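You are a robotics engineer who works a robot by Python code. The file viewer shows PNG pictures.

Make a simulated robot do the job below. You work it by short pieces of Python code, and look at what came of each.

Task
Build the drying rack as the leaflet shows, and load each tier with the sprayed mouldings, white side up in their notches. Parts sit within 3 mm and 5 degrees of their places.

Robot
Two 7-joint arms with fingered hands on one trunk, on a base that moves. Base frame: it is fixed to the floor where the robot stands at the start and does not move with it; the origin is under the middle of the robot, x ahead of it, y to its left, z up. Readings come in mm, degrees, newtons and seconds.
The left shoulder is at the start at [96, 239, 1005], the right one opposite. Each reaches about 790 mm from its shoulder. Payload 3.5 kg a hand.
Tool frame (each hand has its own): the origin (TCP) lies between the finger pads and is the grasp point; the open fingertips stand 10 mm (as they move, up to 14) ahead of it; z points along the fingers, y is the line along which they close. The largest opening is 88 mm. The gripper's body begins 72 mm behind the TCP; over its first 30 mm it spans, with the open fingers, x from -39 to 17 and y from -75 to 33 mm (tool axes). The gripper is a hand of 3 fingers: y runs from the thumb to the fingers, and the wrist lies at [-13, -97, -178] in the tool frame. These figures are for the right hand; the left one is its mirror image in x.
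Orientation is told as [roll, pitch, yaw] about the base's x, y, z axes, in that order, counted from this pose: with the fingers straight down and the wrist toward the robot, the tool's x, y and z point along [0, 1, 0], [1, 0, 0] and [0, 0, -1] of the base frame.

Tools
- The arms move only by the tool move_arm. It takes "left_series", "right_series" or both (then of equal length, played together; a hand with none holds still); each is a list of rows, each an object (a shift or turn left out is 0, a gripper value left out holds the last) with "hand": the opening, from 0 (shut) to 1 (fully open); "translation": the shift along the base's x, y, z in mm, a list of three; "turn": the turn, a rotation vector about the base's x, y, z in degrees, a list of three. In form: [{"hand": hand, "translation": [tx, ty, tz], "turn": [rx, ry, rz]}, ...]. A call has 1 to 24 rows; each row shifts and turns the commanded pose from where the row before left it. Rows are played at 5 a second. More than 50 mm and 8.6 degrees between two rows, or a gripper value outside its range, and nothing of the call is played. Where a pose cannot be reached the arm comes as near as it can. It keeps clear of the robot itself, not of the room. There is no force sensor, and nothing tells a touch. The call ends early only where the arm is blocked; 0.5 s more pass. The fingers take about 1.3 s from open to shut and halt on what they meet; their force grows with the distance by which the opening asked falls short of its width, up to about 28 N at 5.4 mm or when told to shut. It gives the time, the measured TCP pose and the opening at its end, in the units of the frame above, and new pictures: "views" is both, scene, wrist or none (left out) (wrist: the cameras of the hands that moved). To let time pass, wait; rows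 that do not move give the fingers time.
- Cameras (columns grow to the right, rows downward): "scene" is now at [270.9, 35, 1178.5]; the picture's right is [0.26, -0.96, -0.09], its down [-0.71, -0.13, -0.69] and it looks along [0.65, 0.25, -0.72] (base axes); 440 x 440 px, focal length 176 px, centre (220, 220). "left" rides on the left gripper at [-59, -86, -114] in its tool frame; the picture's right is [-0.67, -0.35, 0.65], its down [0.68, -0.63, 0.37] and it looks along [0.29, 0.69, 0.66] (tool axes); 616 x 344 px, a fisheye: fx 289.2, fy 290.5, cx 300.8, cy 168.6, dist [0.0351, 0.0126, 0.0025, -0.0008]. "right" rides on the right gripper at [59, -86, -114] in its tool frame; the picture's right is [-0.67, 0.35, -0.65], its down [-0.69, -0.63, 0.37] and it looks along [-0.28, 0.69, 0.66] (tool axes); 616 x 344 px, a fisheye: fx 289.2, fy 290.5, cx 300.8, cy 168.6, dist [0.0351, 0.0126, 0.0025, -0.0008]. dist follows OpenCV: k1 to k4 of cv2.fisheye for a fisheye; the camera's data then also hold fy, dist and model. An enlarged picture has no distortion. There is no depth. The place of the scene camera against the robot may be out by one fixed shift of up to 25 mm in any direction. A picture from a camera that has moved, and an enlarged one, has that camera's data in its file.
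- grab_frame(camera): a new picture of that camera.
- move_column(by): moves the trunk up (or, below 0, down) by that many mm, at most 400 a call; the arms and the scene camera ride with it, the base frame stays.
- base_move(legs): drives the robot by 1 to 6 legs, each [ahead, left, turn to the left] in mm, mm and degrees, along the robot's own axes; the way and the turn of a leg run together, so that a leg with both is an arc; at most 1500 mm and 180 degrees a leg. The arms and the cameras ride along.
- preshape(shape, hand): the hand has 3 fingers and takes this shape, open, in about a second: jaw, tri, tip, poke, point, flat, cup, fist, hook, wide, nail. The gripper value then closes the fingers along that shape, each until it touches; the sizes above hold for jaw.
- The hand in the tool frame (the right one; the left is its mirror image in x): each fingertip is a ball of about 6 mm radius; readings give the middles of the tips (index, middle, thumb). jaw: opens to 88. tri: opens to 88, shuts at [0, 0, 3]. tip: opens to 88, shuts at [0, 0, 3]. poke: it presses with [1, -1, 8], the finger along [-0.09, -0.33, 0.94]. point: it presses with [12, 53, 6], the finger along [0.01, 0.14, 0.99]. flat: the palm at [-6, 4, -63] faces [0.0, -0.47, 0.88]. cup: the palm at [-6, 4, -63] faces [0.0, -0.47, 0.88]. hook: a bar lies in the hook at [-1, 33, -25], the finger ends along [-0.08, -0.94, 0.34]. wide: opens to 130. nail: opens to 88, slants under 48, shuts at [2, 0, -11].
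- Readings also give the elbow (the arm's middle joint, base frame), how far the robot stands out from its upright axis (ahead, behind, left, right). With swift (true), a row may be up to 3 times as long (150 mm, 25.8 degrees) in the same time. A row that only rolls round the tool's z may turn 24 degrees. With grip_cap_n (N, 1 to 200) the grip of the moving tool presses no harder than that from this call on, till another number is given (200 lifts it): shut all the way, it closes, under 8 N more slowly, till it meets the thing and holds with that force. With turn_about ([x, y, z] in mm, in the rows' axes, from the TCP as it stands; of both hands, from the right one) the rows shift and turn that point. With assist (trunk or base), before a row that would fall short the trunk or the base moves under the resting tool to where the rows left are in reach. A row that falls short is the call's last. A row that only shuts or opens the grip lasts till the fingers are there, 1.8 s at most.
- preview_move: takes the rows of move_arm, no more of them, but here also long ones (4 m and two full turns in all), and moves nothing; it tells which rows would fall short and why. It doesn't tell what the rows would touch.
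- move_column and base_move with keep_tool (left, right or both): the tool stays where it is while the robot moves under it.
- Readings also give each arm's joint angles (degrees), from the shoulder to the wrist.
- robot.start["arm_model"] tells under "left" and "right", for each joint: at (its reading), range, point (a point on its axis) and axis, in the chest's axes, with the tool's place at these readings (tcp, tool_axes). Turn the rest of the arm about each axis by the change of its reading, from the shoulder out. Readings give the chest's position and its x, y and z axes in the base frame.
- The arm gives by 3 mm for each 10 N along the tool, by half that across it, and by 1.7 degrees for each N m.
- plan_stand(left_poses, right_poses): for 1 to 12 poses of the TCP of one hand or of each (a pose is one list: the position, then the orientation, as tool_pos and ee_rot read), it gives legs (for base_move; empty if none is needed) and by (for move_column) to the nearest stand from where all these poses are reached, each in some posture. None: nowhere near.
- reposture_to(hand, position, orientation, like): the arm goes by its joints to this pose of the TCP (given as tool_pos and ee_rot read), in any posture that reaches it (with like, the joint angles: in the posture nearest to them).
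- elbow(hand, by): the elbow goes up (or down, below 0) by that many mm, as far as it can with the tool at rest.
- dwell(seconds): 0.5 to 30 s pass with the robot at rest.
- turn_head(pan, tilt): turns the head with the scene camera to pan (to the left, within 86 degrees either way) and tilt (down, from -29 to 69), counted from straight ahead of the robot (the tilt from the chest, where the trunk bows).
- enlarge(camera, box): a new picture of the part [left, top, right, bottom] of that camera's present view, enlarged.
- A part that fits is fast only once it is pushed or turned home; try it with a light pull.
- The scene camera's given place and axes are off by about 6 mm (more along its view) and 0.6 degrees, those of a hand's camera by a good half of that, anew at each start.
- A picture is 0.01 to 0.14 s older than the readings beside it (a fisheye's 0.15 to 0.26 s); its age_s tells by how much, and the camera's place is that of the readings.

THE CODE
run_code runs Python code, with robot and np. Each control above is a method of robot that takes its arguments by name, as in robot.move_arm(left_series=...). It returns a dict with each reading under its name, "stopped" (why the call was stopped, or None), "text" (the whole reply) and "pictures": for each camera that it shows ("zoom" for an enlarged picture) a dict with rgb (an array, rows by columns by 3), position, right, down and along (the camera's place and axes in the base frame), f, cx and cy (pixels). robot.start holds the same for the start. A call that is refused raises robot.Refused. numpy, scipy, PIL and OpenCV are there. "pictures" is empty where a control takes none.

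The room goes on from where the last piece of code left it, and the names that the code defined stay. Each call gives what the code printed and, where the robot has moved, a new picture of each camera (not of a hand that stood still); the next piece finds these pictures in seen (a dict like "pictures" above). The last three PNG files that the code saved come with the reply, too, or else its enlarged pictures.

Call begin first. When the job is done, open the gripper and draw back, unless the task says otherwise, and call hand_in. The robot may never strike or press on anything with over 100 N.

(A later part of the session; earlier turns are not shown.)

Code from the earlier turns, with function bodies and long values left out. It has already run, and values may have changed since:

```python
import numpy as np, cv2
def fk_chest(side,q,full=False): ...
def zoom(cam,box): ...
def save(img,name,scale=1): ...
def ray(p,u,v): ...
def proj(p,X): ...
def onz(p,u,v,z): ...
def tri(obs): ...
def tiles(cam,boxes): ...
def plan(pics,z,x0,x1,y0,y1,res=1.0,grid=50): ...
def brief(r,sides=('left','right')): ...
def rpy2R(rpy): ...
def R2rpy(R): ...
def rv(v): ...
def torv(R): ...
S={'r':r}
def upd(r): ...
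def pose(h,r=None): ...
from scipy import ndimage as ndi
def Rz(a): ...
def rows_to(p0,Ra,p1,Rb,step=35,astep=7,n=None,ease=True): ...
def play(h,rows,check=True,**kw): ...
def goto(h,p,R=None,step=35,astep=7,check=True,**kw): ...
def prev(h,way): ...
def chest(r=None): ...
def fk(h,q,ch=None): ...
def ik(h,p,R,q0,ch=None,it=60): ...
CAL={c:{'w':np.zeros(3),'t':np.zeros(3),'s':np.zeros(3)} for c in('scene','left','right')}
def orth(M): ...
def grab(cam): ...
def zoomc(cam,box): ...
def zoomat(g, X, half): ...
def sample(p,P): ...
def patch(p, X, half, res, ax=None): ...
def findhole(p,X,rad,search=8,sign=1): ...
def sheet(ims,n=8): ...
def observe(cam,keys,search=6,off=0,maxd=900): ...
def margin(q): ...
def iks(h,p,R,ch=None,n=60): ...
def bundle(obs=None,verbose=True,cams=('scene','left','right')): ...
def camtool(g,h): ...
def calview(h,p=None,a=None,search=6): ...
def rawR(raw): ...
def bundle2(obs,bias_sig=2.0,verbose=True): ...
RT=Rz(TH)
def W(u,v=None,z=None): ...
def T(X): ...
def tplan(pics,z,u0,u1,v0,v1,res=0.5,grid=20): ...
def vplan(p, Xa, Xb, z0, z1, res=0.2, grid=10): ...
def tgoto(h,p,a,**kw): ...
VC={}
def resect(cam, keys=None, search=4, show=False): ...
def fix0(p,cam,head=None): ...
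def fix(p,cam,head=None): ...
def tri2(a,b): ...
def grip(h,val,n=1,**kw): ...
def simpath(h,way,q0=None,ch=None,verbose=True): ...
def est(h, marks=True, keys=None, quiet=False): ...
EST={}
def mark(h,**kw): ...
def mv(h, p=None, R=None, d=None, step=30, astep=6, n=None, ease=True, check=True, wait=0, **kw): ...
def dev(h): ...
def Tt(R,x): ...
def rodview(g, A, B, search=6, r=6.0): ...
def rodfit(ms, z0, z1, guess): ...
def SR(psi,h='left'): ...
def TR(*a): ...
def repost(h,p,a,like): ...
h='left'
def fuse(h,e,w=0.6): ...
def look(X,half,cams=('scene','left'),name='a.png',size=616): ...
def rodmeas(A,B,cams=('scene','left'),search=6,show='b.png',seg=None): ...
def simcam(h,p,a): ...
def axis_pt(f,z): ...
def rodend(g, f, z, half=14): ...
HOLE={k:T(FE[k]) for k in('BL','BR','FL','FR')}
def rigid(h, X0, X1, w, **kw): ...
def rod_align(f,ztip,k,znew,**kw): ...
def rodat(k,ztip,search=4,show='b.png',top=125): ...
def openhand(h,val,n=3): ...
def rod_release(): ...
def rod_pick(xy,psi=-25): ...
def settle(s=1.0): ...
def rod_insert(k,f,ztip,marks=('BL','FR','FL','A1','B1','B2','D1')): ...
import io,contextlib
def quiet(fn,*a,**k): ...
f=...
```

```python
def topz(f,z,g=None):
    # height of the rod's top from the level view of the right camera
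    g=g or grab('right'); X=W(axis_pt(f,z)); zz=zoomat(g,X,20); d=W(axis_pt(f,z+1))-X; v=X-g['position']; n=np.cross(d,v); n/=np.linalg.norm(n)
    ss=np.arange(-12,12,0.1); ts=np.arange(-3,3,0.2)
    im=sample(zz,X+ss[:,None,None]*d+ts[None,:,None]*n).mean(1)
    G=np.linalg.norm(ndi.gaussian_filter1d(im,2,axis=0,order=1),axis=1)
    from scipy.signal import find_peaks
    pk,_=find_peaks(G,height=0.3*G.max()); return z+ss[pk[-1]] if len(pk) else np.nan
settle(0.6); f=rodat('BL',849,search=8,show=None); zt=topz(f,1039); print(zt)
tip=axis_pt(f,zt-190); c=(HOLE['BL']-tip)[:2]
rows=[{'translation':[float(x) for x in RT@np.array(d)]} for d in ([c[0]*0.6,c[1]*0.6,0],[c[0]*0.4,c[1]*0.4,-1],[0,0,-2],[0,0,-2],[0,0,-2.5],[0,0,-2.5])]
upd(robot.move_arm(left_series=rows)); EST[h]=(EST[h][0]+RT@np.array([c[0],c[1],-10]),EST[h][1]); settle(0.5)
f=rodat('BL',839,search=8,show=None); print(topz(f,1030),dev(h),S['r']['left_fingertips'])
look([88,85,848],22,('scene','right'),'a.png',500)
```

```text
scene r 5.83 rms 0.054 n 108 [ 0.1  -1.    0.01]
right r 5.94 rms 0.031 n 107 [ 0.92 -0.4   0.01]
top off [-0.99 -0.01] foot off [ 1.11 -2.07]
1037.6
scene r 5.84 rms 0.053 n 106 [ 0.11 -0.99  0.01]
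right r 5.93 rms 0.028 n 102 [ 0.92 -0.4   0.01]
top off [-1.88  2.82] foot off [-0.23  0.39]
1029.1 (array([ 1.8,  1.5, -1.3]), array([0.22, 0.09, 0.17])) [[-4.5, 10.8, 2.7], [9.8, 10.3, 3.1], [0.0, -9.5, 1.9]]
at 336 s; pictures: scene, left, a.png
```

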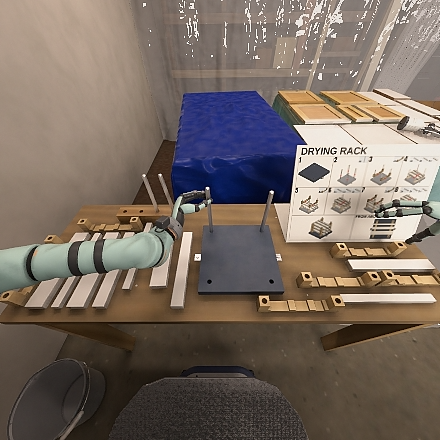

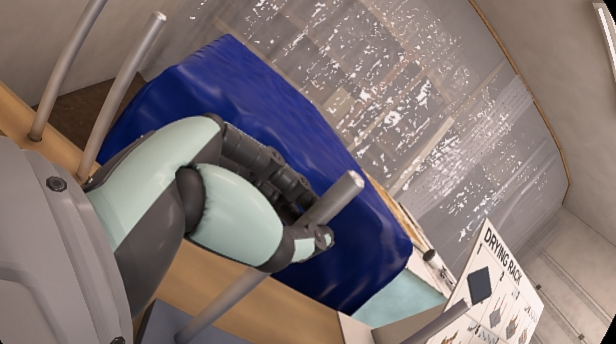

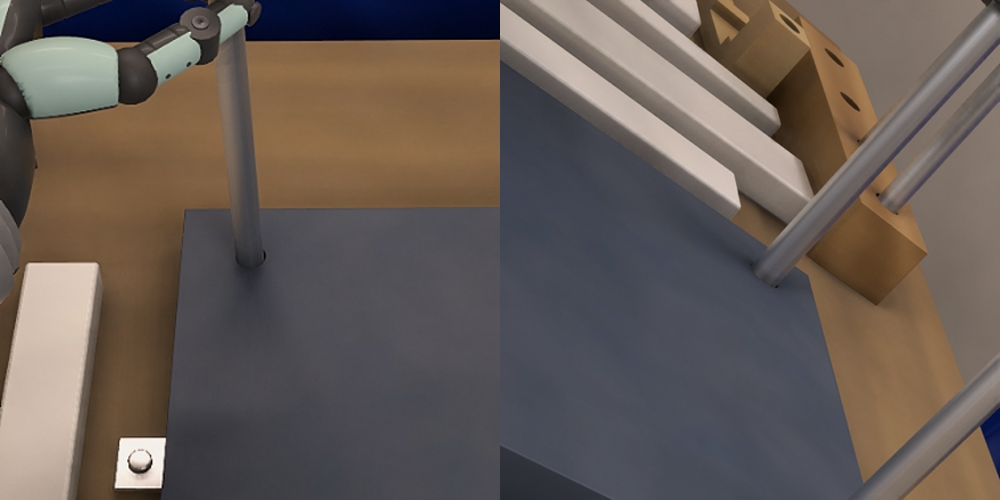

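```python
def rod_home(k,f,zt):
    h='left'
    c=-(axis_pt(f,zt-34)-HOLE[k])[:2]
    mv(h,d=[c[0],c[1],1019-zt],step=2,ease=False,wait=0.5)
    f=quiet(rodat,k,829,show=None); zt=topz(f,1020); c=-(axis_pt(f,zt-34)-HOLE[k])[:2]*0.8; print('mid',zt,c,dev(h))
    if zt>1023: raise RuntimeError('stuck?')
    mv(h,d=[c[0],c[1],1009-zt],step=2,ease=False,wait=0.5)
    f=quiet(rodat,k,825,show=None); print('pushed',topz(f,1014),(f[0][0]-HOLE[k])[:2].round(1),dev(h),S['r']['left_fingertips'])
    mv(h,d=[0,0,10],step=2,ease=False,wait=0.5)
    f=quiet(rodat,k,825,show=None); z=topz(f,1014); print('pulled',z,(f[0][0]-HOLE[k])[:2].round(1),dev(h),S['r']['left_fingertips'])
    mv(h,d=[0,0,-5],step=2,ease=False)
    return z
z=rod_home('BL',f,1029.1)
look([88,85,930],110,('scene','right'),'a.png',500)
```

```text
mid 1023.3 [ 0.051 -0.212] (array([2.1, 0.5, 0.3]), array([0.22, 0.09, 0.17]))
Traceback (most recent call last):
  File "code58", line 14, in <module>
    z=rod_home('BL',f,1029.1)
  File "code58", line 7, in rod_home
    if zt>1023: raise RuntimeError('stuck?')
                ^^^^^^^^^^^^^^^^^^^^^^^^^^^^
RuntimeError: stuck?
at 338 s; pictures: scene, left, 1427_zoom.png, 1429_zoom.png, 1431_zoom.png
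```

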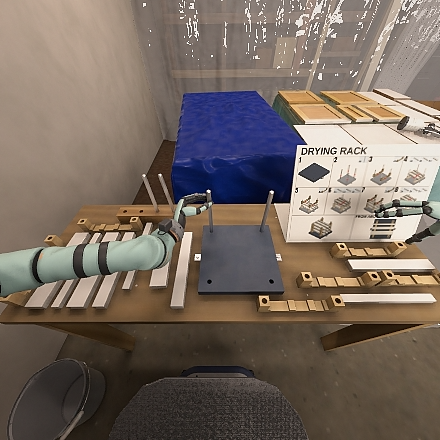

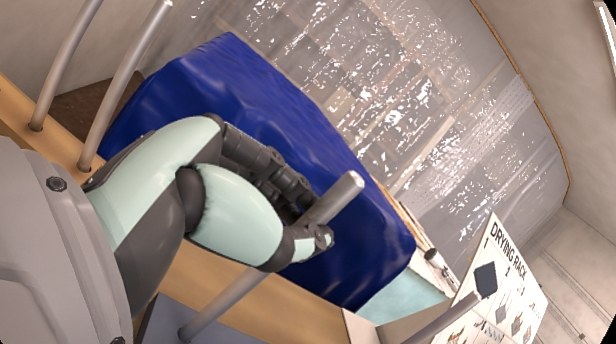

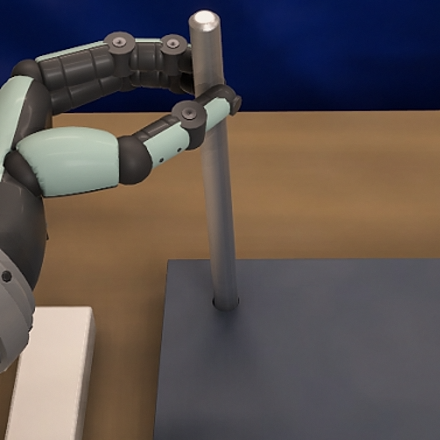

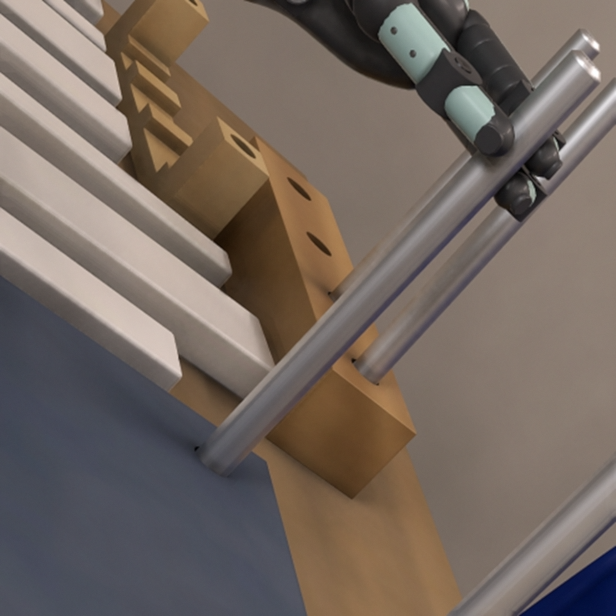

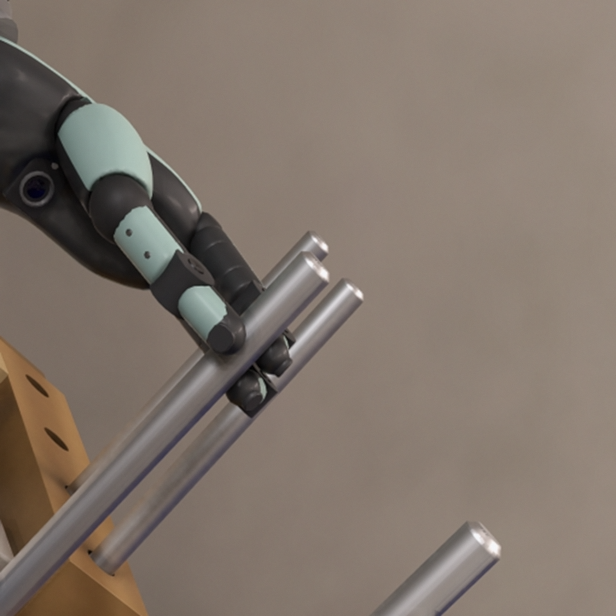

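```python
f=rodat('BL',829,show=None)
save(np.hstack([rodend(grab('scene'),f,1019),rodend(grab('right'),f,1019)]),'a.png',1.6); print(S['r']['left_fingertips'])
```

```text
scene r 5.86 rms 0.055 n 95 [ 0.09 -1.    0.  ]
right r 5.94 rms 0.028 n 98 [ 0.92 -0.4   0.  ]
top off [-0.07  0.33] foot off [-0.03 -0.2 ]
[[-4.5, 10.8, 2.7], [9.8, 10.3, 3.1], [0.0, -9.5, 1.9]]
at 338 s; pictures: a.png
```

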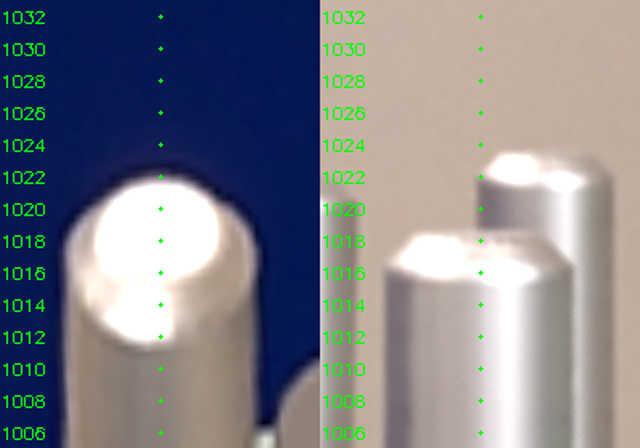

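```python
mv(h,d=[0,0,-9.5],step=2,ease=False,wait=0.5); f=rodat('BL',825,show=None); print(dev(h),S['r']['left_fingertips'])
i1=rodend(grab('scene'),f,1014); i2=rodend(grab('right'),f,1014)
mv(h,d=[0,0,10],step=2,ease=False,wait=0.5); f=rodat('BL',825,show=None); print(dev(h),S['r']['left_fingertips'])
save(np.hstack([i1,i2,rodend(grab('scene'),f,1014),rodend(grab('right'),f,1014)]),'a.png',1.4)
mv(h,d=[0,0,-5],step=2,ease=False)
```

```text
scene r 5.86 rms 0.046 n 91 [ 0.09 -1.   -0.  ]
right r 5.93 rms 0.017 n 89 [ 0.92 -0.4   0.  ]
top off [-1.03  0.09] foot off [-0.96  0.19]
(array([ 0.4, -1.4,  1.2]), array([ 0.2 , -0.14,  0.17])) [[-4.5, 10.8, 2.7], [9.4, 9.2, 3.1], [-1.1, -9.4, 2.8]]
scene r 5.88 rms 0.047 n 92 [ 0.09 -1.    0.  ]
right r 5.94 rms 0.032 n 95 [ 0.92 -0.4   0.  ]
top off [-0.83  0.19] foot off [-0.85 -0.01]
(array([ 0.6, -1.2, -1.1]), array([0.22, 0.09, 0.07])) [[-4.1, 10.3, 3.4], [9.4, 9.2, 3.1], [2.6, -10.4, 1.4]]
at 342 s; pictures: scene, left, a.png
```

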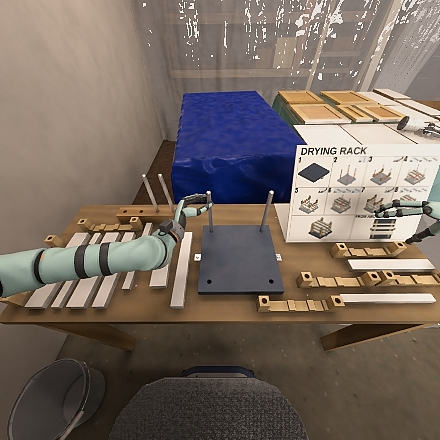

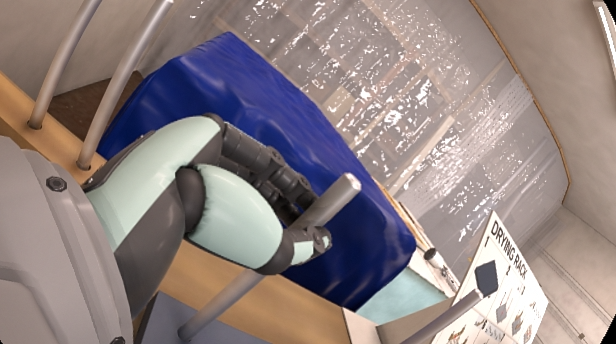

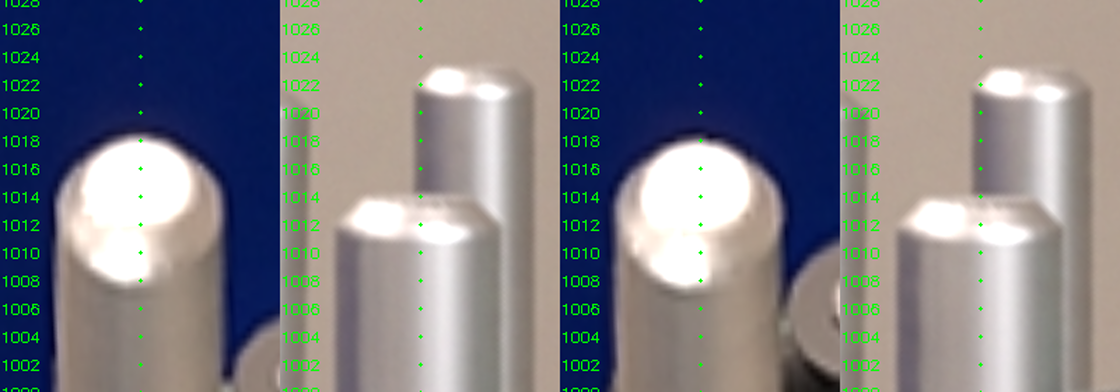

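```python
def rod_pick(xy,psi=-25,cap=10):
    h='left'; Rg=TR('sl',psi); zg=RT.T@Rg[:,2]
    pg=np.array([xy[0],xy[1],980.])-2*zg
    mv(h,pg-60*zg+[0,0,90],Rg); fuse(h,est(h,marks=False),0.6)
    mv(h,pg-45*zg,Rg,wait=0.8); fuse(h,est(h,marks=False),0.5)
    mv(h,pg,Rg,step=15,wait=0.5); print(dev(h))
    r=upd(robot.move_arm(left_series=[{'hand':0.35},{'hand':0.25},{'hand':0.18},{'hand':0.0}],grip_cap_n=cap)); r=settle(0.6)
    print(r['left_gripper_width'],r['left_fingertips'])
    if not 4.5<r['left_gripper_width']<14: raise RuntimeError('bad grip')
    mv(h,d=[0,0,12],step=4,ease=False); mv(h,d=[0,0,68],step=9,wait=0.5); print(S['r']['left_gripper_width'],dev(h))
rod_release()
f=rodat('BL',825,show=None)
rod_pick((170,284.8))
look([170,285,970],120,('scene','left'))
for p,a in (([-110,-340,990],(80,-30)),([-130,-340,990],(72,-32))):
    g=simcam('right',p,a); c=T(g['position'])
    print(p,a,c.round(),proj(g,W(np.array([[-88,-85,844],[-88,-85,1060],[-88,85,844],[-88,85,1060]]))).round().tolist())
    print(prev('right',[(W(p),TR(*a))]).split('\n')[0])
```

```text
scene r 5.85 rms 0.069 n 93 [ 0.09 -1.   -0.  ]
right r 5.93 rms 0.033 n 91 [ 0.92 -0.4  -0.  ]
top off [0.07 0.04] foot off [-0.01  0.38]
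est left cam [ 114.68  310.2  1068.74] read [ 115.2   311.39 1070.14] drot [-0.01 -0.07 -0.07]
est left cam [124.78 304.49 977.77] read [125.7  304.87 978.64] drot [-0.04  0.09  0.  ]
(array([ 0.1, -2.3,  1.2]), array([-0.1 ,  0.49,  0.01]))
11.2 [[-5.0, 11.4, 2.9], [10.2, 10.8, 2.5], [0.1, -7.9, 1.8]]
11.1 (array([2. , 0.4, 0.2]), array([-0.09,  0.04,  0.11]))
[-110, -340, 990] (80, -30) [-193. -455. 1042.] [[212.0, 179.0], [323.0, 75.0], [223.0, 136.0], [303.0, 59.0]]
right hand would fall short: row 1 (row 1: joint 5 at its end (1 is at the shoulder); short by 23.0 mm and 6.0 degrees; another posture of the arm reaches the last pose; with assist the robot looks for a place from which the rows are in reach)
[-130, -340, 990] (72, -32) [-229. -444. 1038.] [[199.0, 176.0], [310.0, 70.0], [202.0, 128.0], [283.0, 48.0]]
right hand would fall short: row 1 (row 1: joint 5 at its end (1 is at the shoulder); short by 7.0 mm and 1.0 degrees; another posture of the arm reaches the last pose; with assist the robot looks for a place from which the rows are in reach)
at 361 s; pictures: scene, left, a.png
```

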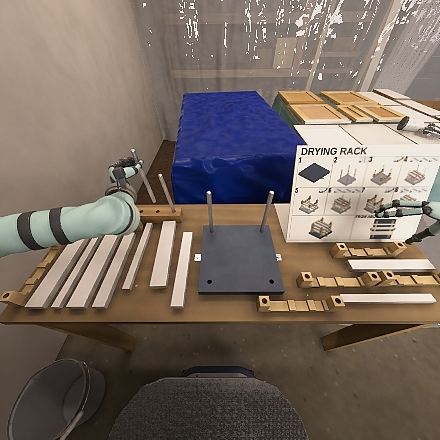

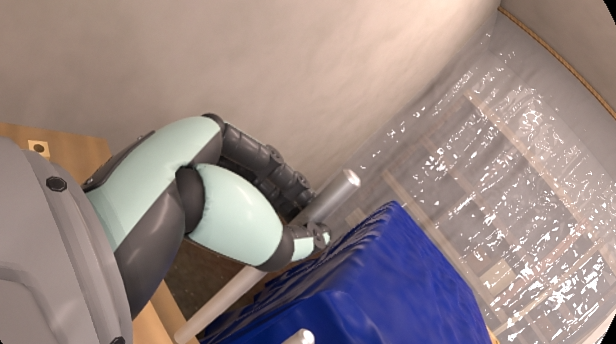

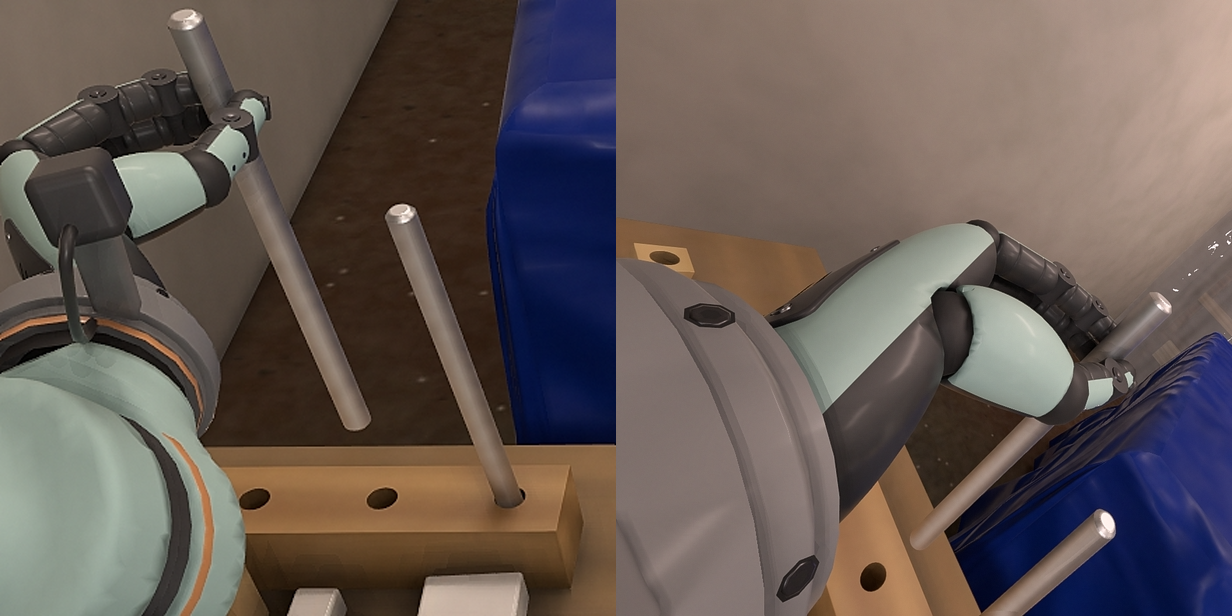

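```python
for p,a in (([-40,-350,990],(75,-30)),([-60,-350,990],(68,-30))):
    g=simcam('right',p,a); c=T(g['position'])
    t=prev('right',[(W(p),TR(*a))]).split('\n')[0]
    print(p,a,c.round(),proj(g,W(np.array([[-88,-85,844],[-88,-85,1060],[-88,85,844],[-88,85,1060]]))).round().tolist(),t)
    if t.startswith('every'): mv('right',p,a); break
Ri=TR('sl',-92); zi=RT.T@Ri[:,2]
way=[([85,310,1070],('sl',-25)),([10,210,1070],('sl',-55)),([-40,50,1070],('sl',-80)),([-88,-82,1070],('sl',-92)),([-88,-82,980],('sl',-92))]
simpath('left',way); t=prev('left',[(W(p),TR(*a)) for p,a in way]); print(t)
if t.startswith('every'):
    for p,a in way[:-1]: mv(h,p,a,step=25)
    mv(h,d=[0,0,-40],step=20); brief(S['r'],(h,))
    upd(robot.turn_head(pan=-15,tilt=50)); settle(0.8)
    MK=('FR','FL','A1','A2','B1','B2','D1'); resect('scene',MK); resect('right',MK)
    f=rodat('FR',874,search=14); zt=topz(f,1064); print(zt)
    g=grab('scene');gr=grab('right')
    save(np.hstack([rodend(g,f,1064),rodend(gr,f,1064),rodend(g,f,874),rodend(gr,f,874)]),'a.png',1.6)
```

```text
[-40, -350, 990] (75, -30) [-133. -457. 1042.] [[163.0, 137.0], [275.0, 21.0], [182.0, 99.0], [263.0, 16.0]] every row is in reach
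[  85.  310. 1070.] ('sl', -25) [ 64.  73. -72. 131. 132. 103. -20.] err 0.0 m 13 elbow [-225.  555. 1125.] wrist [-117.  297. 1057.]
[  10.  210. 1070.] ('sl', -55) [ 62.  77. -74. 142. 133.  75.  -6.] err 0.0 m 2 elbow [-244.  568. 1131.] wrist [-171.  300. 1057.]
[ -40.   50. 1070.] ('sl', -80) [ 71.  56. -78. 137. 139.  62.  -9.] err 0.0 m 7 elbow [-165.  493. 1096.] wrist [-166.  208. 1057.]
[ -88.  -82. 1070.] ('sl', -92) [ 78.  33. -80. 126. 143.  63. -14.] err 0.0 m 17 elbow [-113.  378. 1078.] wrist [-179.   99. 1057.]
[-88. -82. 980.] ('sl', -92) [ 65.  30. -85. 117. 128.  55.  -8.] err 0.0 m 26 elbow [-142.  381. 1008.] wrist [-179.   99.  967.]
every row is in reach
left fingertips at the last pose, as now bent (base frame): [[610.0, 58.0, 986.0], [609.0, 59.0, 972.0], [591.0, 57.0, 982.0]]
t=371.4 stopped=None base=[198.3, 159.9, 8.2] chest=[216.3, 162.4, 1148.0]
 left pos=[601.9, 59.9, 1029.2] rot=[-90.1, 0.3, 6.1] w=0.0 q=[73.2, 31.2, -83.2, 122.8, 135.8, 61.0, -11.9] elbow=[498.8, 512.4, 1049.3]
 !! left joints allow a turn about the tool's z of: [320.0, -30.0]
resect scene [-0.04 -0.1  -0.08 -0.01  0.01 -0.  ] {'FR': 0.03, 'A1': 0.03, 'A2': 0.06, 'B1': 0.17, 'B2': 0.02, 'D1': 0.03}
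resect right [ 0.36  1.6   1.12 -0.04  0.01  0.04] {'FR': 0.11, 'A2': 0.12, 'B1': 0.09, 'B2': 0.05, 'D1': 0.06}
scene r 6.05 rms 0.215 n 68 [-0.17 -0.96  0.2 ]
right r 6.11 rms 0.186 n 86 [ 0.99 -0.16  0.  ]
top off [17.47 19.09] foot off [ 11.9  -19.62]
1075.5
at 389 s; pictures: scene, right, left, b.png, a.png
```

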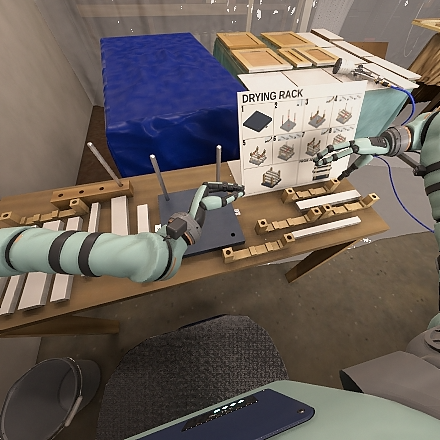

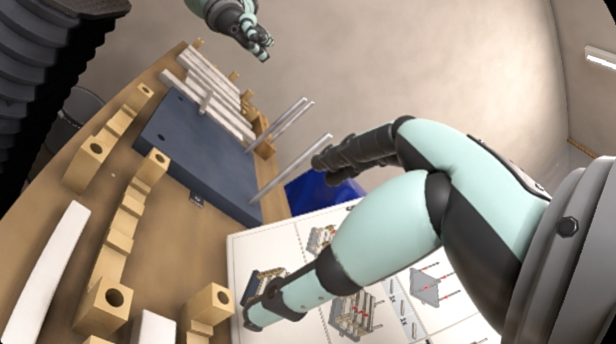

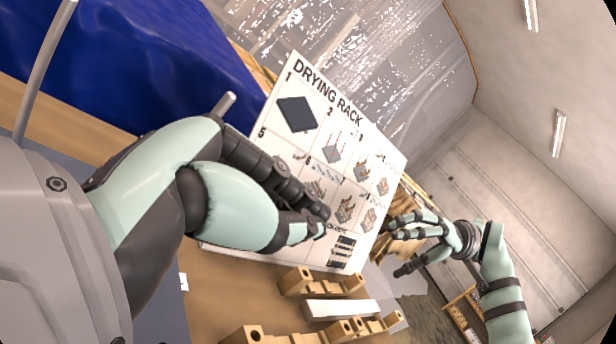

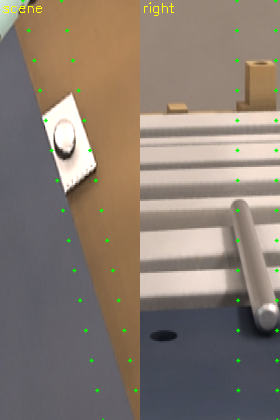

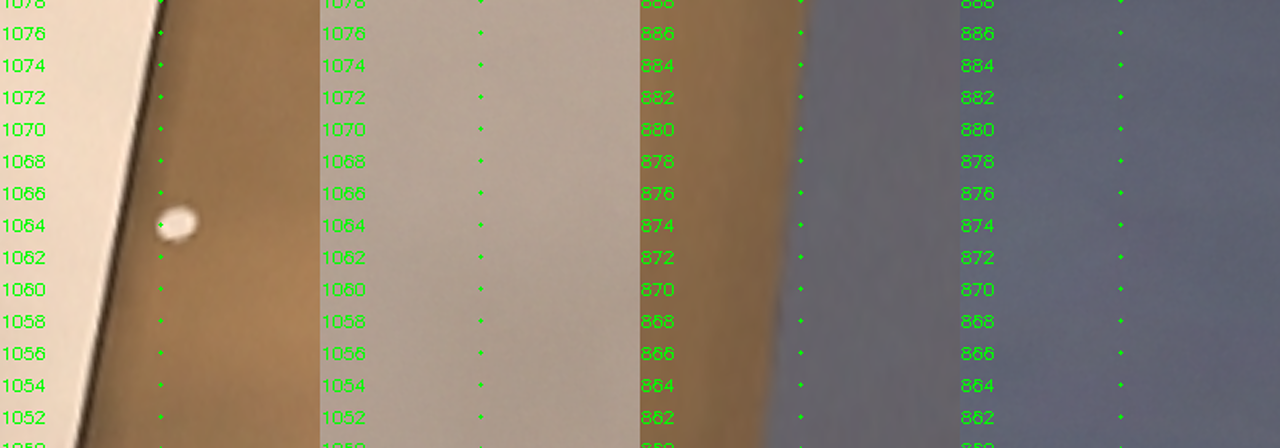

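```python
mv(h,[-60,-40,1130],('sl',-80)); 
mv(h,[70,330,1170],('sl',-40))
upd(robot.turn_head(pan=10,tilt=55)); settle(0.8)
resect('scene',('FR','FL','A1','B1','F2','E2'))
g=grab('scene')
ps=[zoomat(g,W(u,v,838),100) for u in(70,-90) for v in(440,310,50,180)]
save(tplan(ps,838,-190,170,-20,600,0.5,20),'b.png')
save(zoomat(g,W(-30,160,845),150)['rgb'],'a.png',2)
```

```text
resect scene [-0.12  0.06 -0.04 -0.    0.01 -0.01] {'FR': 0.01, 'FL': 0.04, 'A1': 0.02, 'B1': 0.03, 'F2': 0.06, 'E2': 0.09}
at 410 s; pictures: scene, left, b.png, a.png
```

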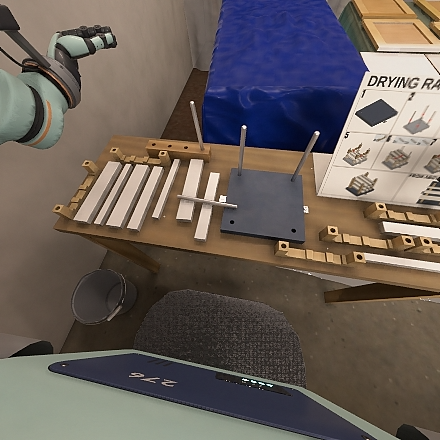

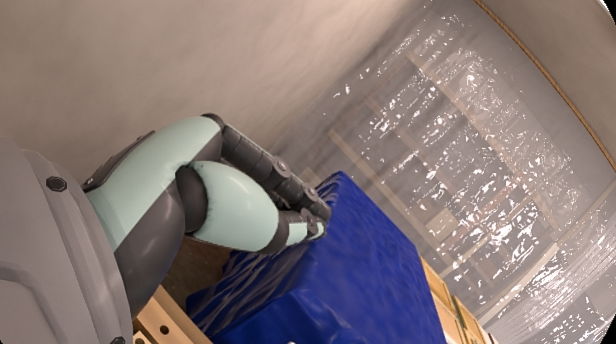

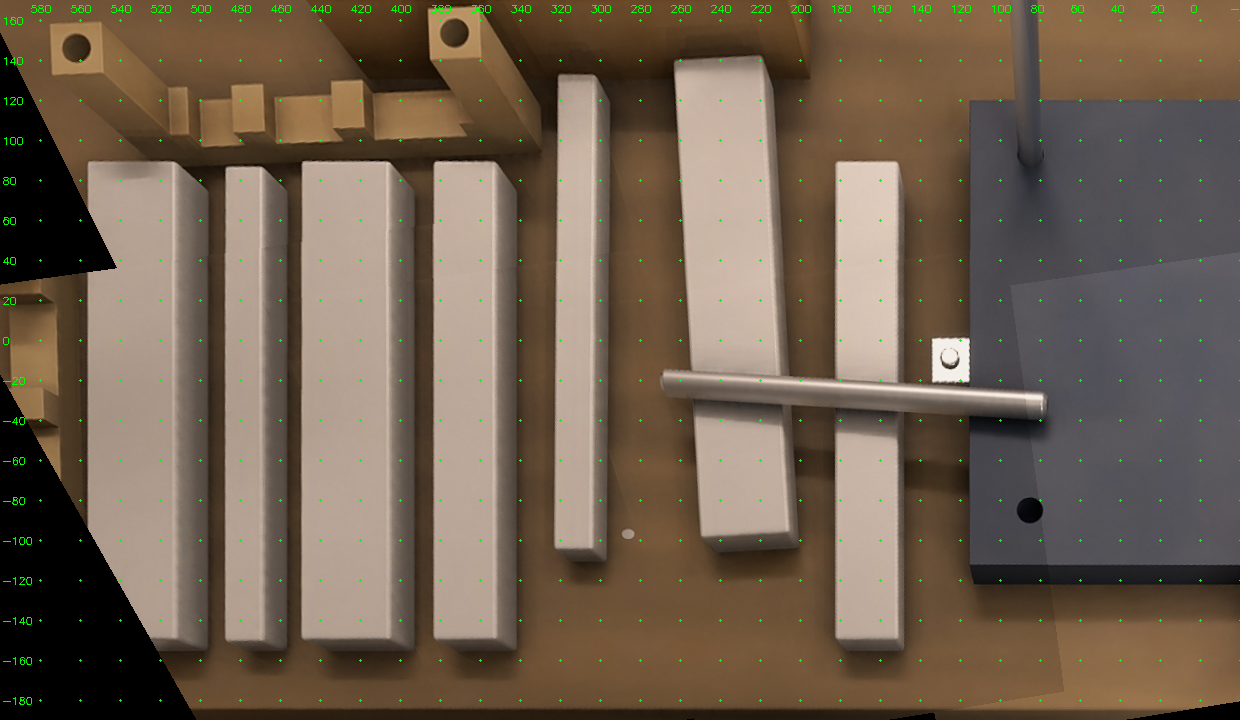

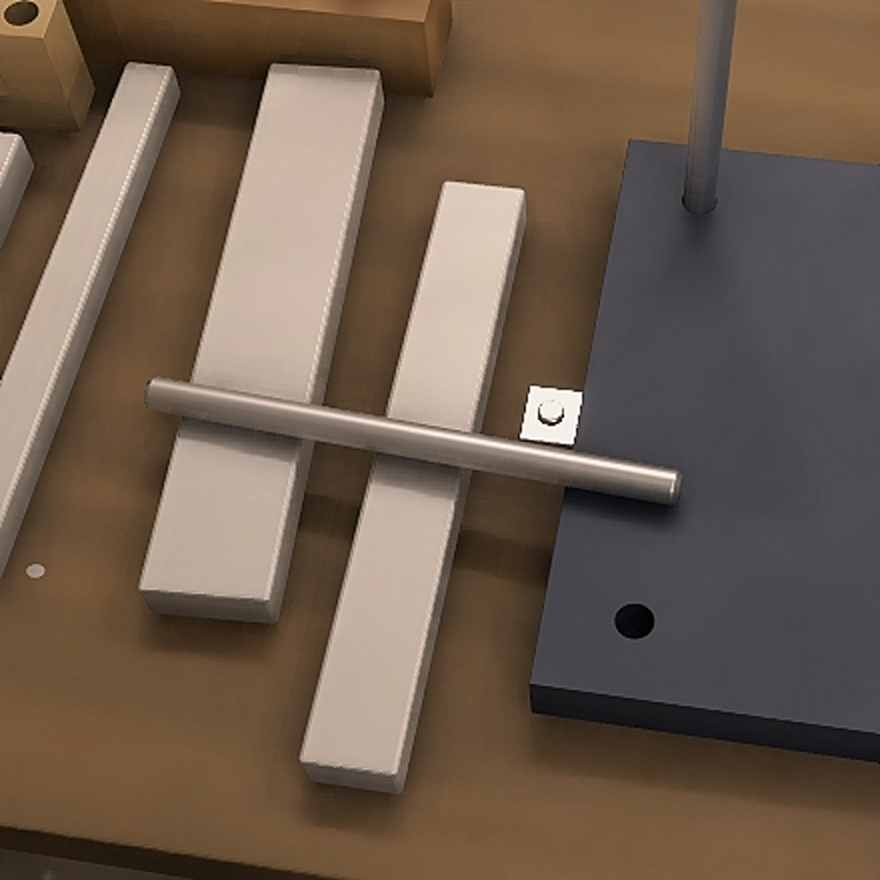

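```python
for p,a in (([-28,160,848],(-3,0,0)),([-28,160,848],(-3,-15,0))):
    qs=iks('left',W(p),TR(*a),n=200)
    print(p,a,len(qs))
    for sg in (1,-1):
        c=sorted([q for q in qs if q[5]*sg>0 and q[0]>-30 and abs(q[2])<130],key=lambda q:fk('left',q)[2][3][2])
        for q in c[::max(1,len(c)//8)]: print('   ',np.round(q),round(margin(q)),np.round(T(fk('left',q)[2][3])))
brief(S['r'],('left',))
```

```text
[-28, 160, 848] (-3, 0, 0) 132
    [ 20.  -4. -19. 121. 126. 121. 155.] 17 [-330.  277.  853.]
    [ 24.   6. -24. 121. 131. 124. 164.] 8 [-308.  320.  858.]
    [ 15. -23.  -9. 121. 119. 111. 141.] 0 [-365.  188.  870.]
    [  35.   25.  -38.  122.  147.  123. -172.] 0 [-251.  403.  901.]
    [  47.   38.  -52.  123.  162.  115. -149.] 2 [-203.  447.  964.]
    [ 104.   44. -115.  123. -164.   75.  -81.] 0 [-113.  399. 1209.]
    [ 104.   44. -115.  123. -164.   75.  -81.] 0 [-113.  399. 1209.]
    [ 105.   43. -117.  123. -163.   74.  -79.] 1 [-112.  393. 1216.]
    [ 108.   42. -120.  123. -163.   72.  -75.] 1 [-112.  383. 1226.]
    [ 114.   38. -127.  123. -161.   66.  -66.] 3 [-112.  356. 1251.]
    [  20.   -5.  -19.  121.   28. -121.   57.] 18 [-333.  272.  853.]
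    [  18.  -10.  -16.  121.   23. -118.   50.] 13 [-344.  248.  854.]
    [  23.    4.  -23.  121.   35. -123.   67.] 23 [-313.  311.  856.]
    [  26.   10.  -27.  122.   41. -124.   76.] 22 [-296.  341.  864.]
    [  15.  -23.   -9.  121.   11. -111.   33.] 0 [-365.  188.  870.]
    [  35.   25.  -38.  122.   52. -123.   94.] 22 [-249.  405.  903.]
    [  39.   30.  -43.  122.   55. -120.   99.] 22 [-232.  423.  923.]
    [  44.   35.  -49.  123.   58. -118.  104.] 21 [-215.  439.  947.]
    [  55.   43.  -61.  123.   61. -110.  114.] 21 [-181.  458. 1003.]
[-28, 160, 848] (-3, -15, 0) 134
    [ 10.  -1. -25. 126. 131.  95. 171.] 1 [-380.  296.  841.]
    [ 11.   0. -26. 126. 131.  96. 172.] 0 [-378.  299.  841.]
    [  7.  -8. -22. 126. 131.  91. 165.] 7 [-398.  259.  844.]
    [  20.   17.  -35.  127.  134.  103. -172.] 0 [-326.  377.  859.]
    [  21.   18.  -36.  127.  135.  104. -171.] 1 [-321.  382.  862.]
    [  23.   22.  -39.  127.  136.  105. -167.] 5 [-307.  398.  871.]
    [  33.   32.  -49.  127.  140.  108. -153.] 17 [-260.  439.  911.]
    [  46.   41.  -62.  128.  146.  109. -137.] 16 [-213.  462.  966.]
    [  80.   47.  -98.  128.  161.  103. -100.] 3 [-131.  443. 1106.]
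    [ 10.  -2. -25. 126.   8. -95.  47.] 18 [-384.  290.  841.]
    [  7.  -7. -22. 126.   5. -92.  40.] 16 [-397.  263.  844.]
    [  5. -14. -19. 126.   2. -88.  31.] 9 [-410.  230.  851.]
    [  3. -19. -17. 126.   1. -85.  26.] 4 [-418.  209.  857.]
    [  2. -23. -16. 125.  -1. -83.  20.] 0 [-423.  189.  866.]
    [  28.   27.  -43.  127.   26. -107.   88.] 17 [-286.  418.  887.]
    [  33.   32.  -49.  127.   30. -108.   97.] 17 [-261.  438.  911.]
    [  48.   42.  -64.  128.   37. -109.  115.] 16 [-208.  464.  973.]
    [  89.   45. -107.  128.   46. -100.  151.] 16 [-118.  423. 1139.]
t=399.4 stopped=None base=[198.3, 159.9, 8.2] chest=[214.7, 164.2, 1145.7]
 left pos=[701.4, 493.1, 1171.7] rot=[-90.1, -0.1, 58.0] w=0.0 q=[67.0, 95.0, -59.2, 135.2, 160.5, 64.7, -5.7] elbow=[291.0, 700.2, 1204.5]
at 410 s; pictures: none, as the robot has not moved
```

```python
def toolcam(h,p=None):
    # camera h (or its enlarged picture p) expressed in the tool frame
    g=dict(p if p is not None else robot.start['pictures'][h]); g['position']=CAL[h]['Tp']; g['right'],g['down'],g['along']=CAL[h]['TR'].T; return g
tc=toolcam('left')
for n,uv,y in (('rod1',(362,185),-1.0),('rod2a',(357,181),-0.5),('rod2b',(355,180),0.3),('rod3',(352,178),1.6)):
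    o,d=ray(tc,*uv); print(n,o+d*(y-o[1])/d[1])
print(proj(tc,[[-34,0,2],[-34,0,-4],[0,-12.5,3],[-5,12,3]]))
```

```text
rod1 [-33.111  -1.      4.754]
rod2a [-33.239  -0.5     0.062]
rod2b [-32.853   0.3    -0.6  ]
rod3 [-32.459   1.6    -1.759]
[[359.598 180.637]
 [353.37  176.386]
 [323.147 242.407]
 [312.137 202.194]]
at 410 s; pictures: none, as the robot has not moved
```

```python
resect('scene',('FR','FL','A1','B1','F2','E2'))
g=grab('scene'); m=rodview(g,W(-28,255,843.8),W(-40,85,851.2),search=6); print(m['r'],m['rms'])
def plane_at_z(m,X,z):
    n=RT.T@m['n']; p=T(m['pa']); u=(n@p-n[1]*X-n[2]*z)/n[0]; return np.array([u,X,z])
zl=lambda v: 838+6*(253-v)/138+6
La,Lb=plane_at_z(m,250,zl(250)),plane_at_z(m,90,zl(90)); print(La,Lb)
dl=(La-Lb)/np.linalg.norm(La-Lb); print(dl,np.degrees(np.arctan2(dl[0],dl[1])))
z1=zoomat(g,W(-30,170,848),110)
save(np.vstack([tplan([z1],843.5,-45,-10,235,285,0.1,5),tplan([z1],851.5,-60,-25,55,105,0.1,5)]),'a.png')
x=RT@dl; zz=np.array([0,0,-1.]); zz-=x*(x@zz); zz/=np.linalg.norm(zz); Rl=np.c_[x,np.cross(zz,x),zz]@rv([-15,0,0]); print(RT.T@Rl)
_TR2=TR
def TR(*a):
    if isinstance(a[0],np.ndarray): return a[0]
    return _TR2(*a)
pl_=Lb+(La-Lb)*(148-90)/160; print(pl_)
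q0,e=ik('left',W(pl_),Rl,[46,41,-62,128,146,109,-137]); print(q0,e)
Rs=TR('sl',-60); Rm=rv(0.5*torv(Rs@Rl.T))@Rl
simpath('left',[(pl_+[0,0,150],(Rl,)),(pl_+[0,0,20],(Rl,)),(pl_+[0,-30,110],(Rm,)),([-40,80,1010],(Rs,)),([-88,-82,990],('sl',-92)),([-88,-82,940],('sl',-92))],q0=q0)
```

```text
resect scene [-0.12  0.06 -0.04 -0.    0.01 -0.01] {'FR': 0.01, 'FL': 0.04, 'A1': 0.02, 'B1': 0.03, 'F2': 0.07, 'E2': 0.09}
5.9692529306284925 0.041438404851260824
[-26.071 250.    844.13 ] [-39.974  90.    851.087]
[ 0.086  0.995 -0.043] 4.966124723573608
[[ 0.086  0.963  0.254]
 [ 0.995 -0.072 -0.064]
 [-0.043  0.259 -0.965]]
[-34.934 148.    848.565]
[  44.675   40.37   -61.746  128.601  147.262  106.157 -135.906] 0.0004110838910947829
[-35. 148. 999.] (array([[-0.053,  0.964,  0.261],
       [ 0.998,  0.062, -0.028],
       [-0.043,  0.259, -0.965]]),) [  66.   45.  -51.  138.  161.  131. -147.] err 0.0 m 3 elbow [-149.  452. 1058.] wrist [-172.  179. 1145.]
[-35. 148. 869.] (array([[-0.053,  0.964,  0.261],
       [ 0.998,  0.062, -0.028],
       [-0.043,  0.259, -0.965]]),) [  47.   41.  -60.  131.  148.  110. -138.] err 0.0 m 13 elbow [-209.  460.  968.] wrist [-172.  179. 1015.]
[-35. 118. 959.] (array([[-0.106,  0.885,  0.454],
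       [ 0.685,  0.396, -0.611],
       [-0.72 ,  0.246, -0.648]]),) [  29.   36.  -39.  139.  155.   85. -109.] err 0.0 m 4 elbow [-281.  460.  912.] wrist [-190.  219. 1041.]
[ -40.   80. 1010.] (array([[ 0.   ,  0.788,  0.616],
       [ 0.   ,  0.616, -0.788],
       [-1.   ,  0.   , -0.   ]]),) [  9.  11. -35. 135. 145.  51. -77.] err 0.0 m 9 elbow [-386.  355.  843.] wrist [-213.  186.  997.]
[-88. -82. 990.] ('sl', -92) [ 32.  15. -53. 117. 164.  36. -66.] err 0.0 m 0 elbow [-270.  352.  877.] wrist [-179.   99.  977.]
[-88. -82. 940.] ('sl', -92) [ 27.  14. -53. 111. 163.  25. -63.] err 0.0 m 1 elbow [-298.  352.  864.] wrist [-179.   99.  927.]
at 417 s; pictures: a.png
```

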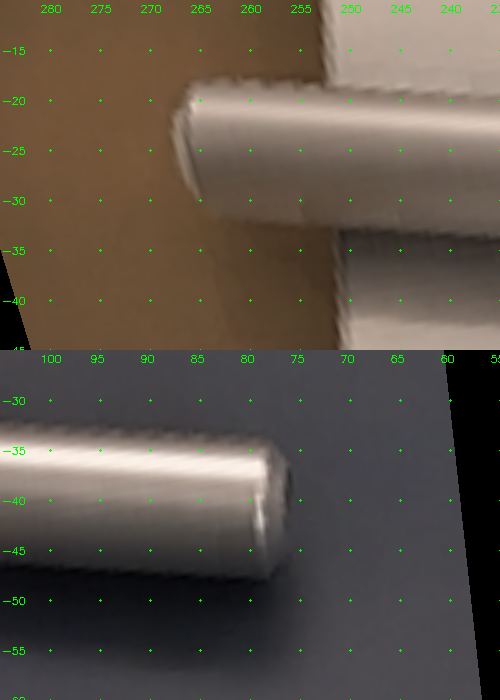

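```python
def swivel(h,p,R,q,dz,ch=None):
    # move the elbow by dz along the self-motion, as far as the joints allow
    q=np.array(q,float); z0=fk(h,q,ch)[2][3][2]
    for i in range(200):
        t,Rt,pts,ax=fk(h,q,ch)
        if (pts[3][2]-z0-dz)*np.sign(dz)>=0: break
        J=np.vstack([np.cross(ax,t-pts).T,200*ax.T]); nv=np.linalg.svd(J)[2][-1]
        dzs=(np.cross(ax[:3],pts[3]-pts[:3])[:,2]*nv[:3]).sum()
        if abs(dzs)<5: break
        qn,e=ik(h,p,R,q+2*nv*np.sign(dzs*dz),ch)
        if margin(qn)<4 and margin(qn)<margin(q): break
        q=qn
    return q
q=q0.copy()
for s,dp in ((0,[0,0,20]),(0.15,[0,0,40]),(0.3,[0,-10,70]),(0.5,[0,-30,110]),(0.75,[0,-50,145]),(1,[0,-70,160])):
    R=rv(s*torv(Rs@Rl.T))@Rl; p=W(pl_+dp); q,e=ik('left',p,R,q); qh=swivel('left',p,R,q,300)
    print(s,q.round(),T(fk('left',q)[2][3]).round(),'| highest',qh.round(),T(fk('left',qh)[2][3]).round(),' foot z',(p+118*R[:,0])[2].round())
    q=swivel('left',p,R,qh,-25)
```

```text
0 [  47.   41.  -61.  131.  148.  110. -138.] [-208.  461.  970.] | highest [  75.   48.  -89.  131.  160.  104. -107.] [-142.  456. 1086.]  foot z 863.0
0.15 [  61.   53.  -75.  135.  157.   97. -104.] [-180.  491. 1048.] | highest [ 82.  54. -97. 135. 160.  94. -84.] [-144.  471. 1126.]  foot z 857.0
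0.3 [ 70.  57. -84. 138. 157.  90. -80.] [-170.  498. 1093.] | highest [ 125.   33. -142.  137.  156.   87.  -18.] [-124.  322. 1294.]  foot z 862.0
0.5 [ 114.   46. -130.  140.  146.   93.  -21.] [-124.  397. 1257.] | highest [ 126.   33. -142.  139.  146.   95.   -4.] [-128.  322. 1302.]  foot z 874.0
0.75 [ 112.   43. -129.  140.  131.  107.   -7.] [-116.  384. 1242.] | highest [ 125.   29. -142.  139.  134.  113.   10.] [-122.  299. 1291.]  foot z 884.0
1 [ 108.   32. -129.  134.  115.  130.    1.] [-101.  338. 1213.] | highest [ 124.   15. -143.  134.  124.  138.   21.] [-121.  234. 1265.]  foot z 891.0
at 417 s; pictures: none, as the robot has not moved
```

```python
upd(robot.move_arm(left_series=[{'hand':0.3}],grip_cap_n=200))
mv(h,[-10,150,1100],('sl',-60)); brief(S['r'],(h,)); print(T(S['r']['left_elbow']))
fuse(h,est(h,marks=False),0.7)
PATH=[(s,pl_+np.array(dp),rv(s*torv(Rs@Rl.T))@Rl) for s,dp in ((1,[0,-70,170]),(0.75,[0,-50,150]),(0.5,[0,-30,118]),(0.3,[0,-10,80]),(0.15,[0,0,55]),(0,[0,0,35]))]
for s,p,R in PATH:
    mv(h,p,R); print(s,S['r']['left_joint angles'],T(S['r']['left_elbow']).round())
settle(0.8)
```

```text
t=422.4 stopped=None base=[198.3, 160.0, 8.2] chest=[214.8, 163.9, 1146.9]
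 left pos=[646.6, 301.8, 1100.4] rot=[-89.7, 0.1, 38.0] w=24.9 q=[35.6, 47.8, -33.7, 144.2, 153.2, 72.0, -52.0] elbow=[350.7, 622.9, 969.2]
 !! left joints allow a turn about the tool's z of: [60.0, 0.0]
[-256.725  509.627  969.2  ]
est left cam [  -9.4   152.89 1099.96] read [  -8.51  150.13 1101.14] drot [-0.1  -0.03 -0.06]
1 [27.6, 30.5, -48.8, 136.2, 129.8, 68.7, -52.6] [-292.  437.  894.]
0.75 [37.2, 42.6, -51.1, 140.3, 143.5, 79.0, -70.4] [-247.  479.  948.]
0.5 [46.8, 50.1, -56.5, 141.2, 153.0, 88.1, -86.7] [-216.  503.  998.]
0.3 [52.9, 52.9, -63.3, 139.2, 156.9, 93.2, -99.2] [-203.  504. 1025.]
0.15 [58.8, 51.7, -69.7, 136.8, 157.4, 100.5, -109.7] [-183.  493. 1041.]
0 [65.8, 47.4, -76.9, 132.9, 156.5, 109.7, -119.9] [-157.  468. 1053.]
at 431 s; pictures: scene, left
```

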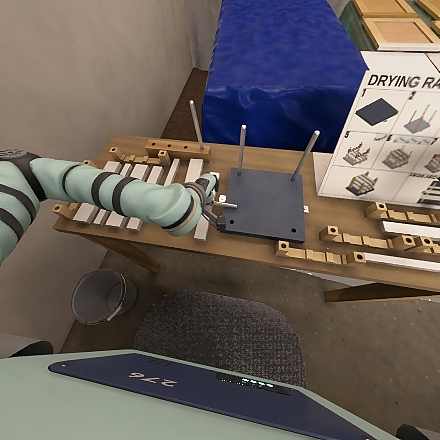

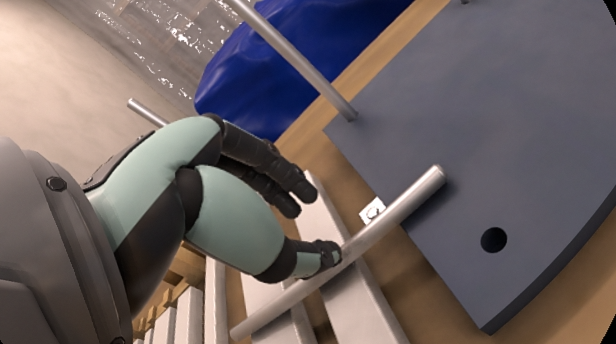

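```python
e=est(h,keys=['FL','FR']); print(RT.T@(e[0]-EST[h][0])); fuse(h,e,0.9)
gl=grab('left'); ml=rodview(gl,W(plane_at_z(m,128,zl(128))),W(plane_at_z(m,85,zl(85))),search=4); print(ml['r'],ml['rms'])
for v in(128,85):
    A=np.array([(RT.T@k['n'])[[0,2]] for k in(m,ml)]); b=np.array([(RT.T@k['n'])@T(k['pa'])-(RT.T@k['n'])[1]*v for k in(m,ml)]); print(v,np.linalg.solve(A,b),plane_at_z(m,v,zl(v)),plane_at_z(ml,v,zl(v)))
def seat(x0=-50,x1=-16,show=None):
    # the rod's offset across the left camera's line of sight, in the tool frame (0.8*y-0.6*z)
    VC.pop('left',None); g=grab('left'); Rt=rawR(g)@CAL['left']['TR'].T; pt=g['position']-Rt@CAL['left']['Tp']
    mm=rodview(g,pt+Rt@[x0,0,2],pt+Rt@[x1,0,2],search=6); n=Rt.T@mm['n']; n*=np.sign(n[1]); c=n@(Rt.T@(mm['pa']-pt))
    if show: save(mm['vis'],show)
    return round(float(c/np.hypot(n[1],n[2])),2),round(float(np.degrees(n[0])),1),round(float(mm['r']),2),round(mm['rms'],3)
pgl=pl_-Tt(Rl,[0,0,3.5])
mv(h,pgl+[0,0,10],Rl,step=10); mv(h,pgl,Rl,step=4,wait=0.8)
e=est(h,keys=['FL','FR']); print(RT.T@(e[0]-EST[h][0])); print(seat(show='b.png'))
look(pl_,35,('left','right'),'a.png',500)
```

```text
resect left [ 0.53  0.29  0.23  0.01 -0.01 -0.  ] {'FL': 0.01}
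est left cam [-33.08 146.37 882.74] read [-34.19 147.06 883.64] drot [-0.11  0.03 -0.06]
[ 1.687 -1.526 -0.687]
5.790629107637613 0.04385854682955692
128 [-35.388 847.314] [-36.672 128.    849.435] [-37.283 128.    849.435]
85 [-38.32  847.857] [-40.408  85.    851.304] [-41.402  85.    851.304]
resect left [-0.89  0.75 -0.62 -0.02  0.    0.01] {'FL': 0.01}
est left cam [-37.29 148.26 854.37] read [-36.61 148.52 853.74] drot [-0.11  0.15 -0.04]
[-1.36   0.077  2.33 ]
(-2.98, -0.4, 5.79, 0.034)
at 434 s; pictures: scene, left, b.png, a.png
```

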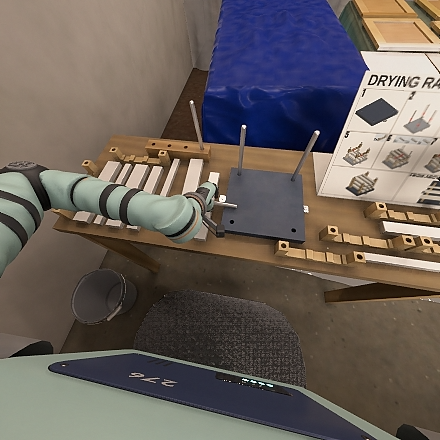

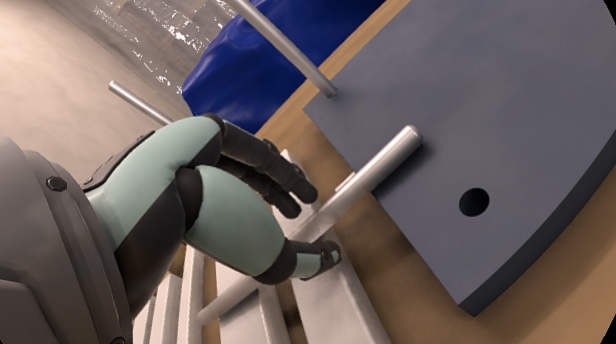

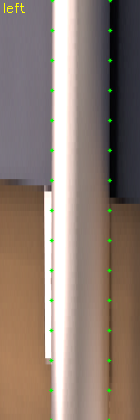

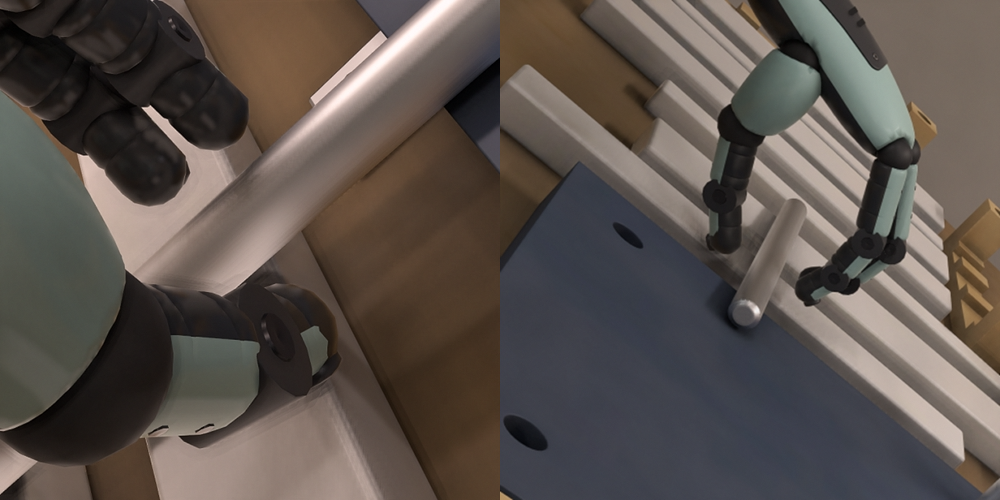

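```python
resect('right',('FR','FL','A2','B1','B2','D1')); gr=grab('right')
def vsec(g,v,uc,zc,half=30,res=0.1,marks=()):
    z=zoomat(g,W(uc,v,zc),half+5); us=np.arange(uc-half,uc+half,res); zs=np.arange(zc+half*0.7,zc-half*0.7,-res); U,Z=np.meshgrid(us,zs)
    im=np.clip(sample(z,W(np.stack([U,np.full(U.shape,v),Z],-1)))*1.6,0,255).astype(np.uint8)
    for (u,zz,r,c) in marks: cv2.circle(im,(int((u-us[0])/res),int((zs[0]-zz)/res)),int(r/res),c,1,cv2.LINE_AA)
    return im
tips=[T(e[0]+e[1]@np.array(t)) for t in S['r']['left_fingertips']]; print(np.array(tips))
r77=plane_at_z(m,77,zl(77)); r148=pl_
a=vsec(gr,77,-40,851,30,marks=[(r77[0],r77[2],4,(0,255,0))])
b=vsec(gr,146,-36,851,30,marks=[(r148[0],r148[2],6,(0,255,0))]+[(t[0],t[2],6,(255,0,0)) for t in(tips[0],tips[2])])
save(np.hstack([a,b]),'a.png')
```

```text
resect right [ 0.08  0.69  0.58 -0.02  0.06  0.12] {'FR': 0.03, 'A2': 0.09, 'B1': 0.02, 'B2': 0.01, 'D1': 0.08}
[[-18.13  141.419 856.033]
 [-17.631 156.463 856.356]
 [-55.116 149.611 847.186]]
at 434 s; pictures: a.png
```

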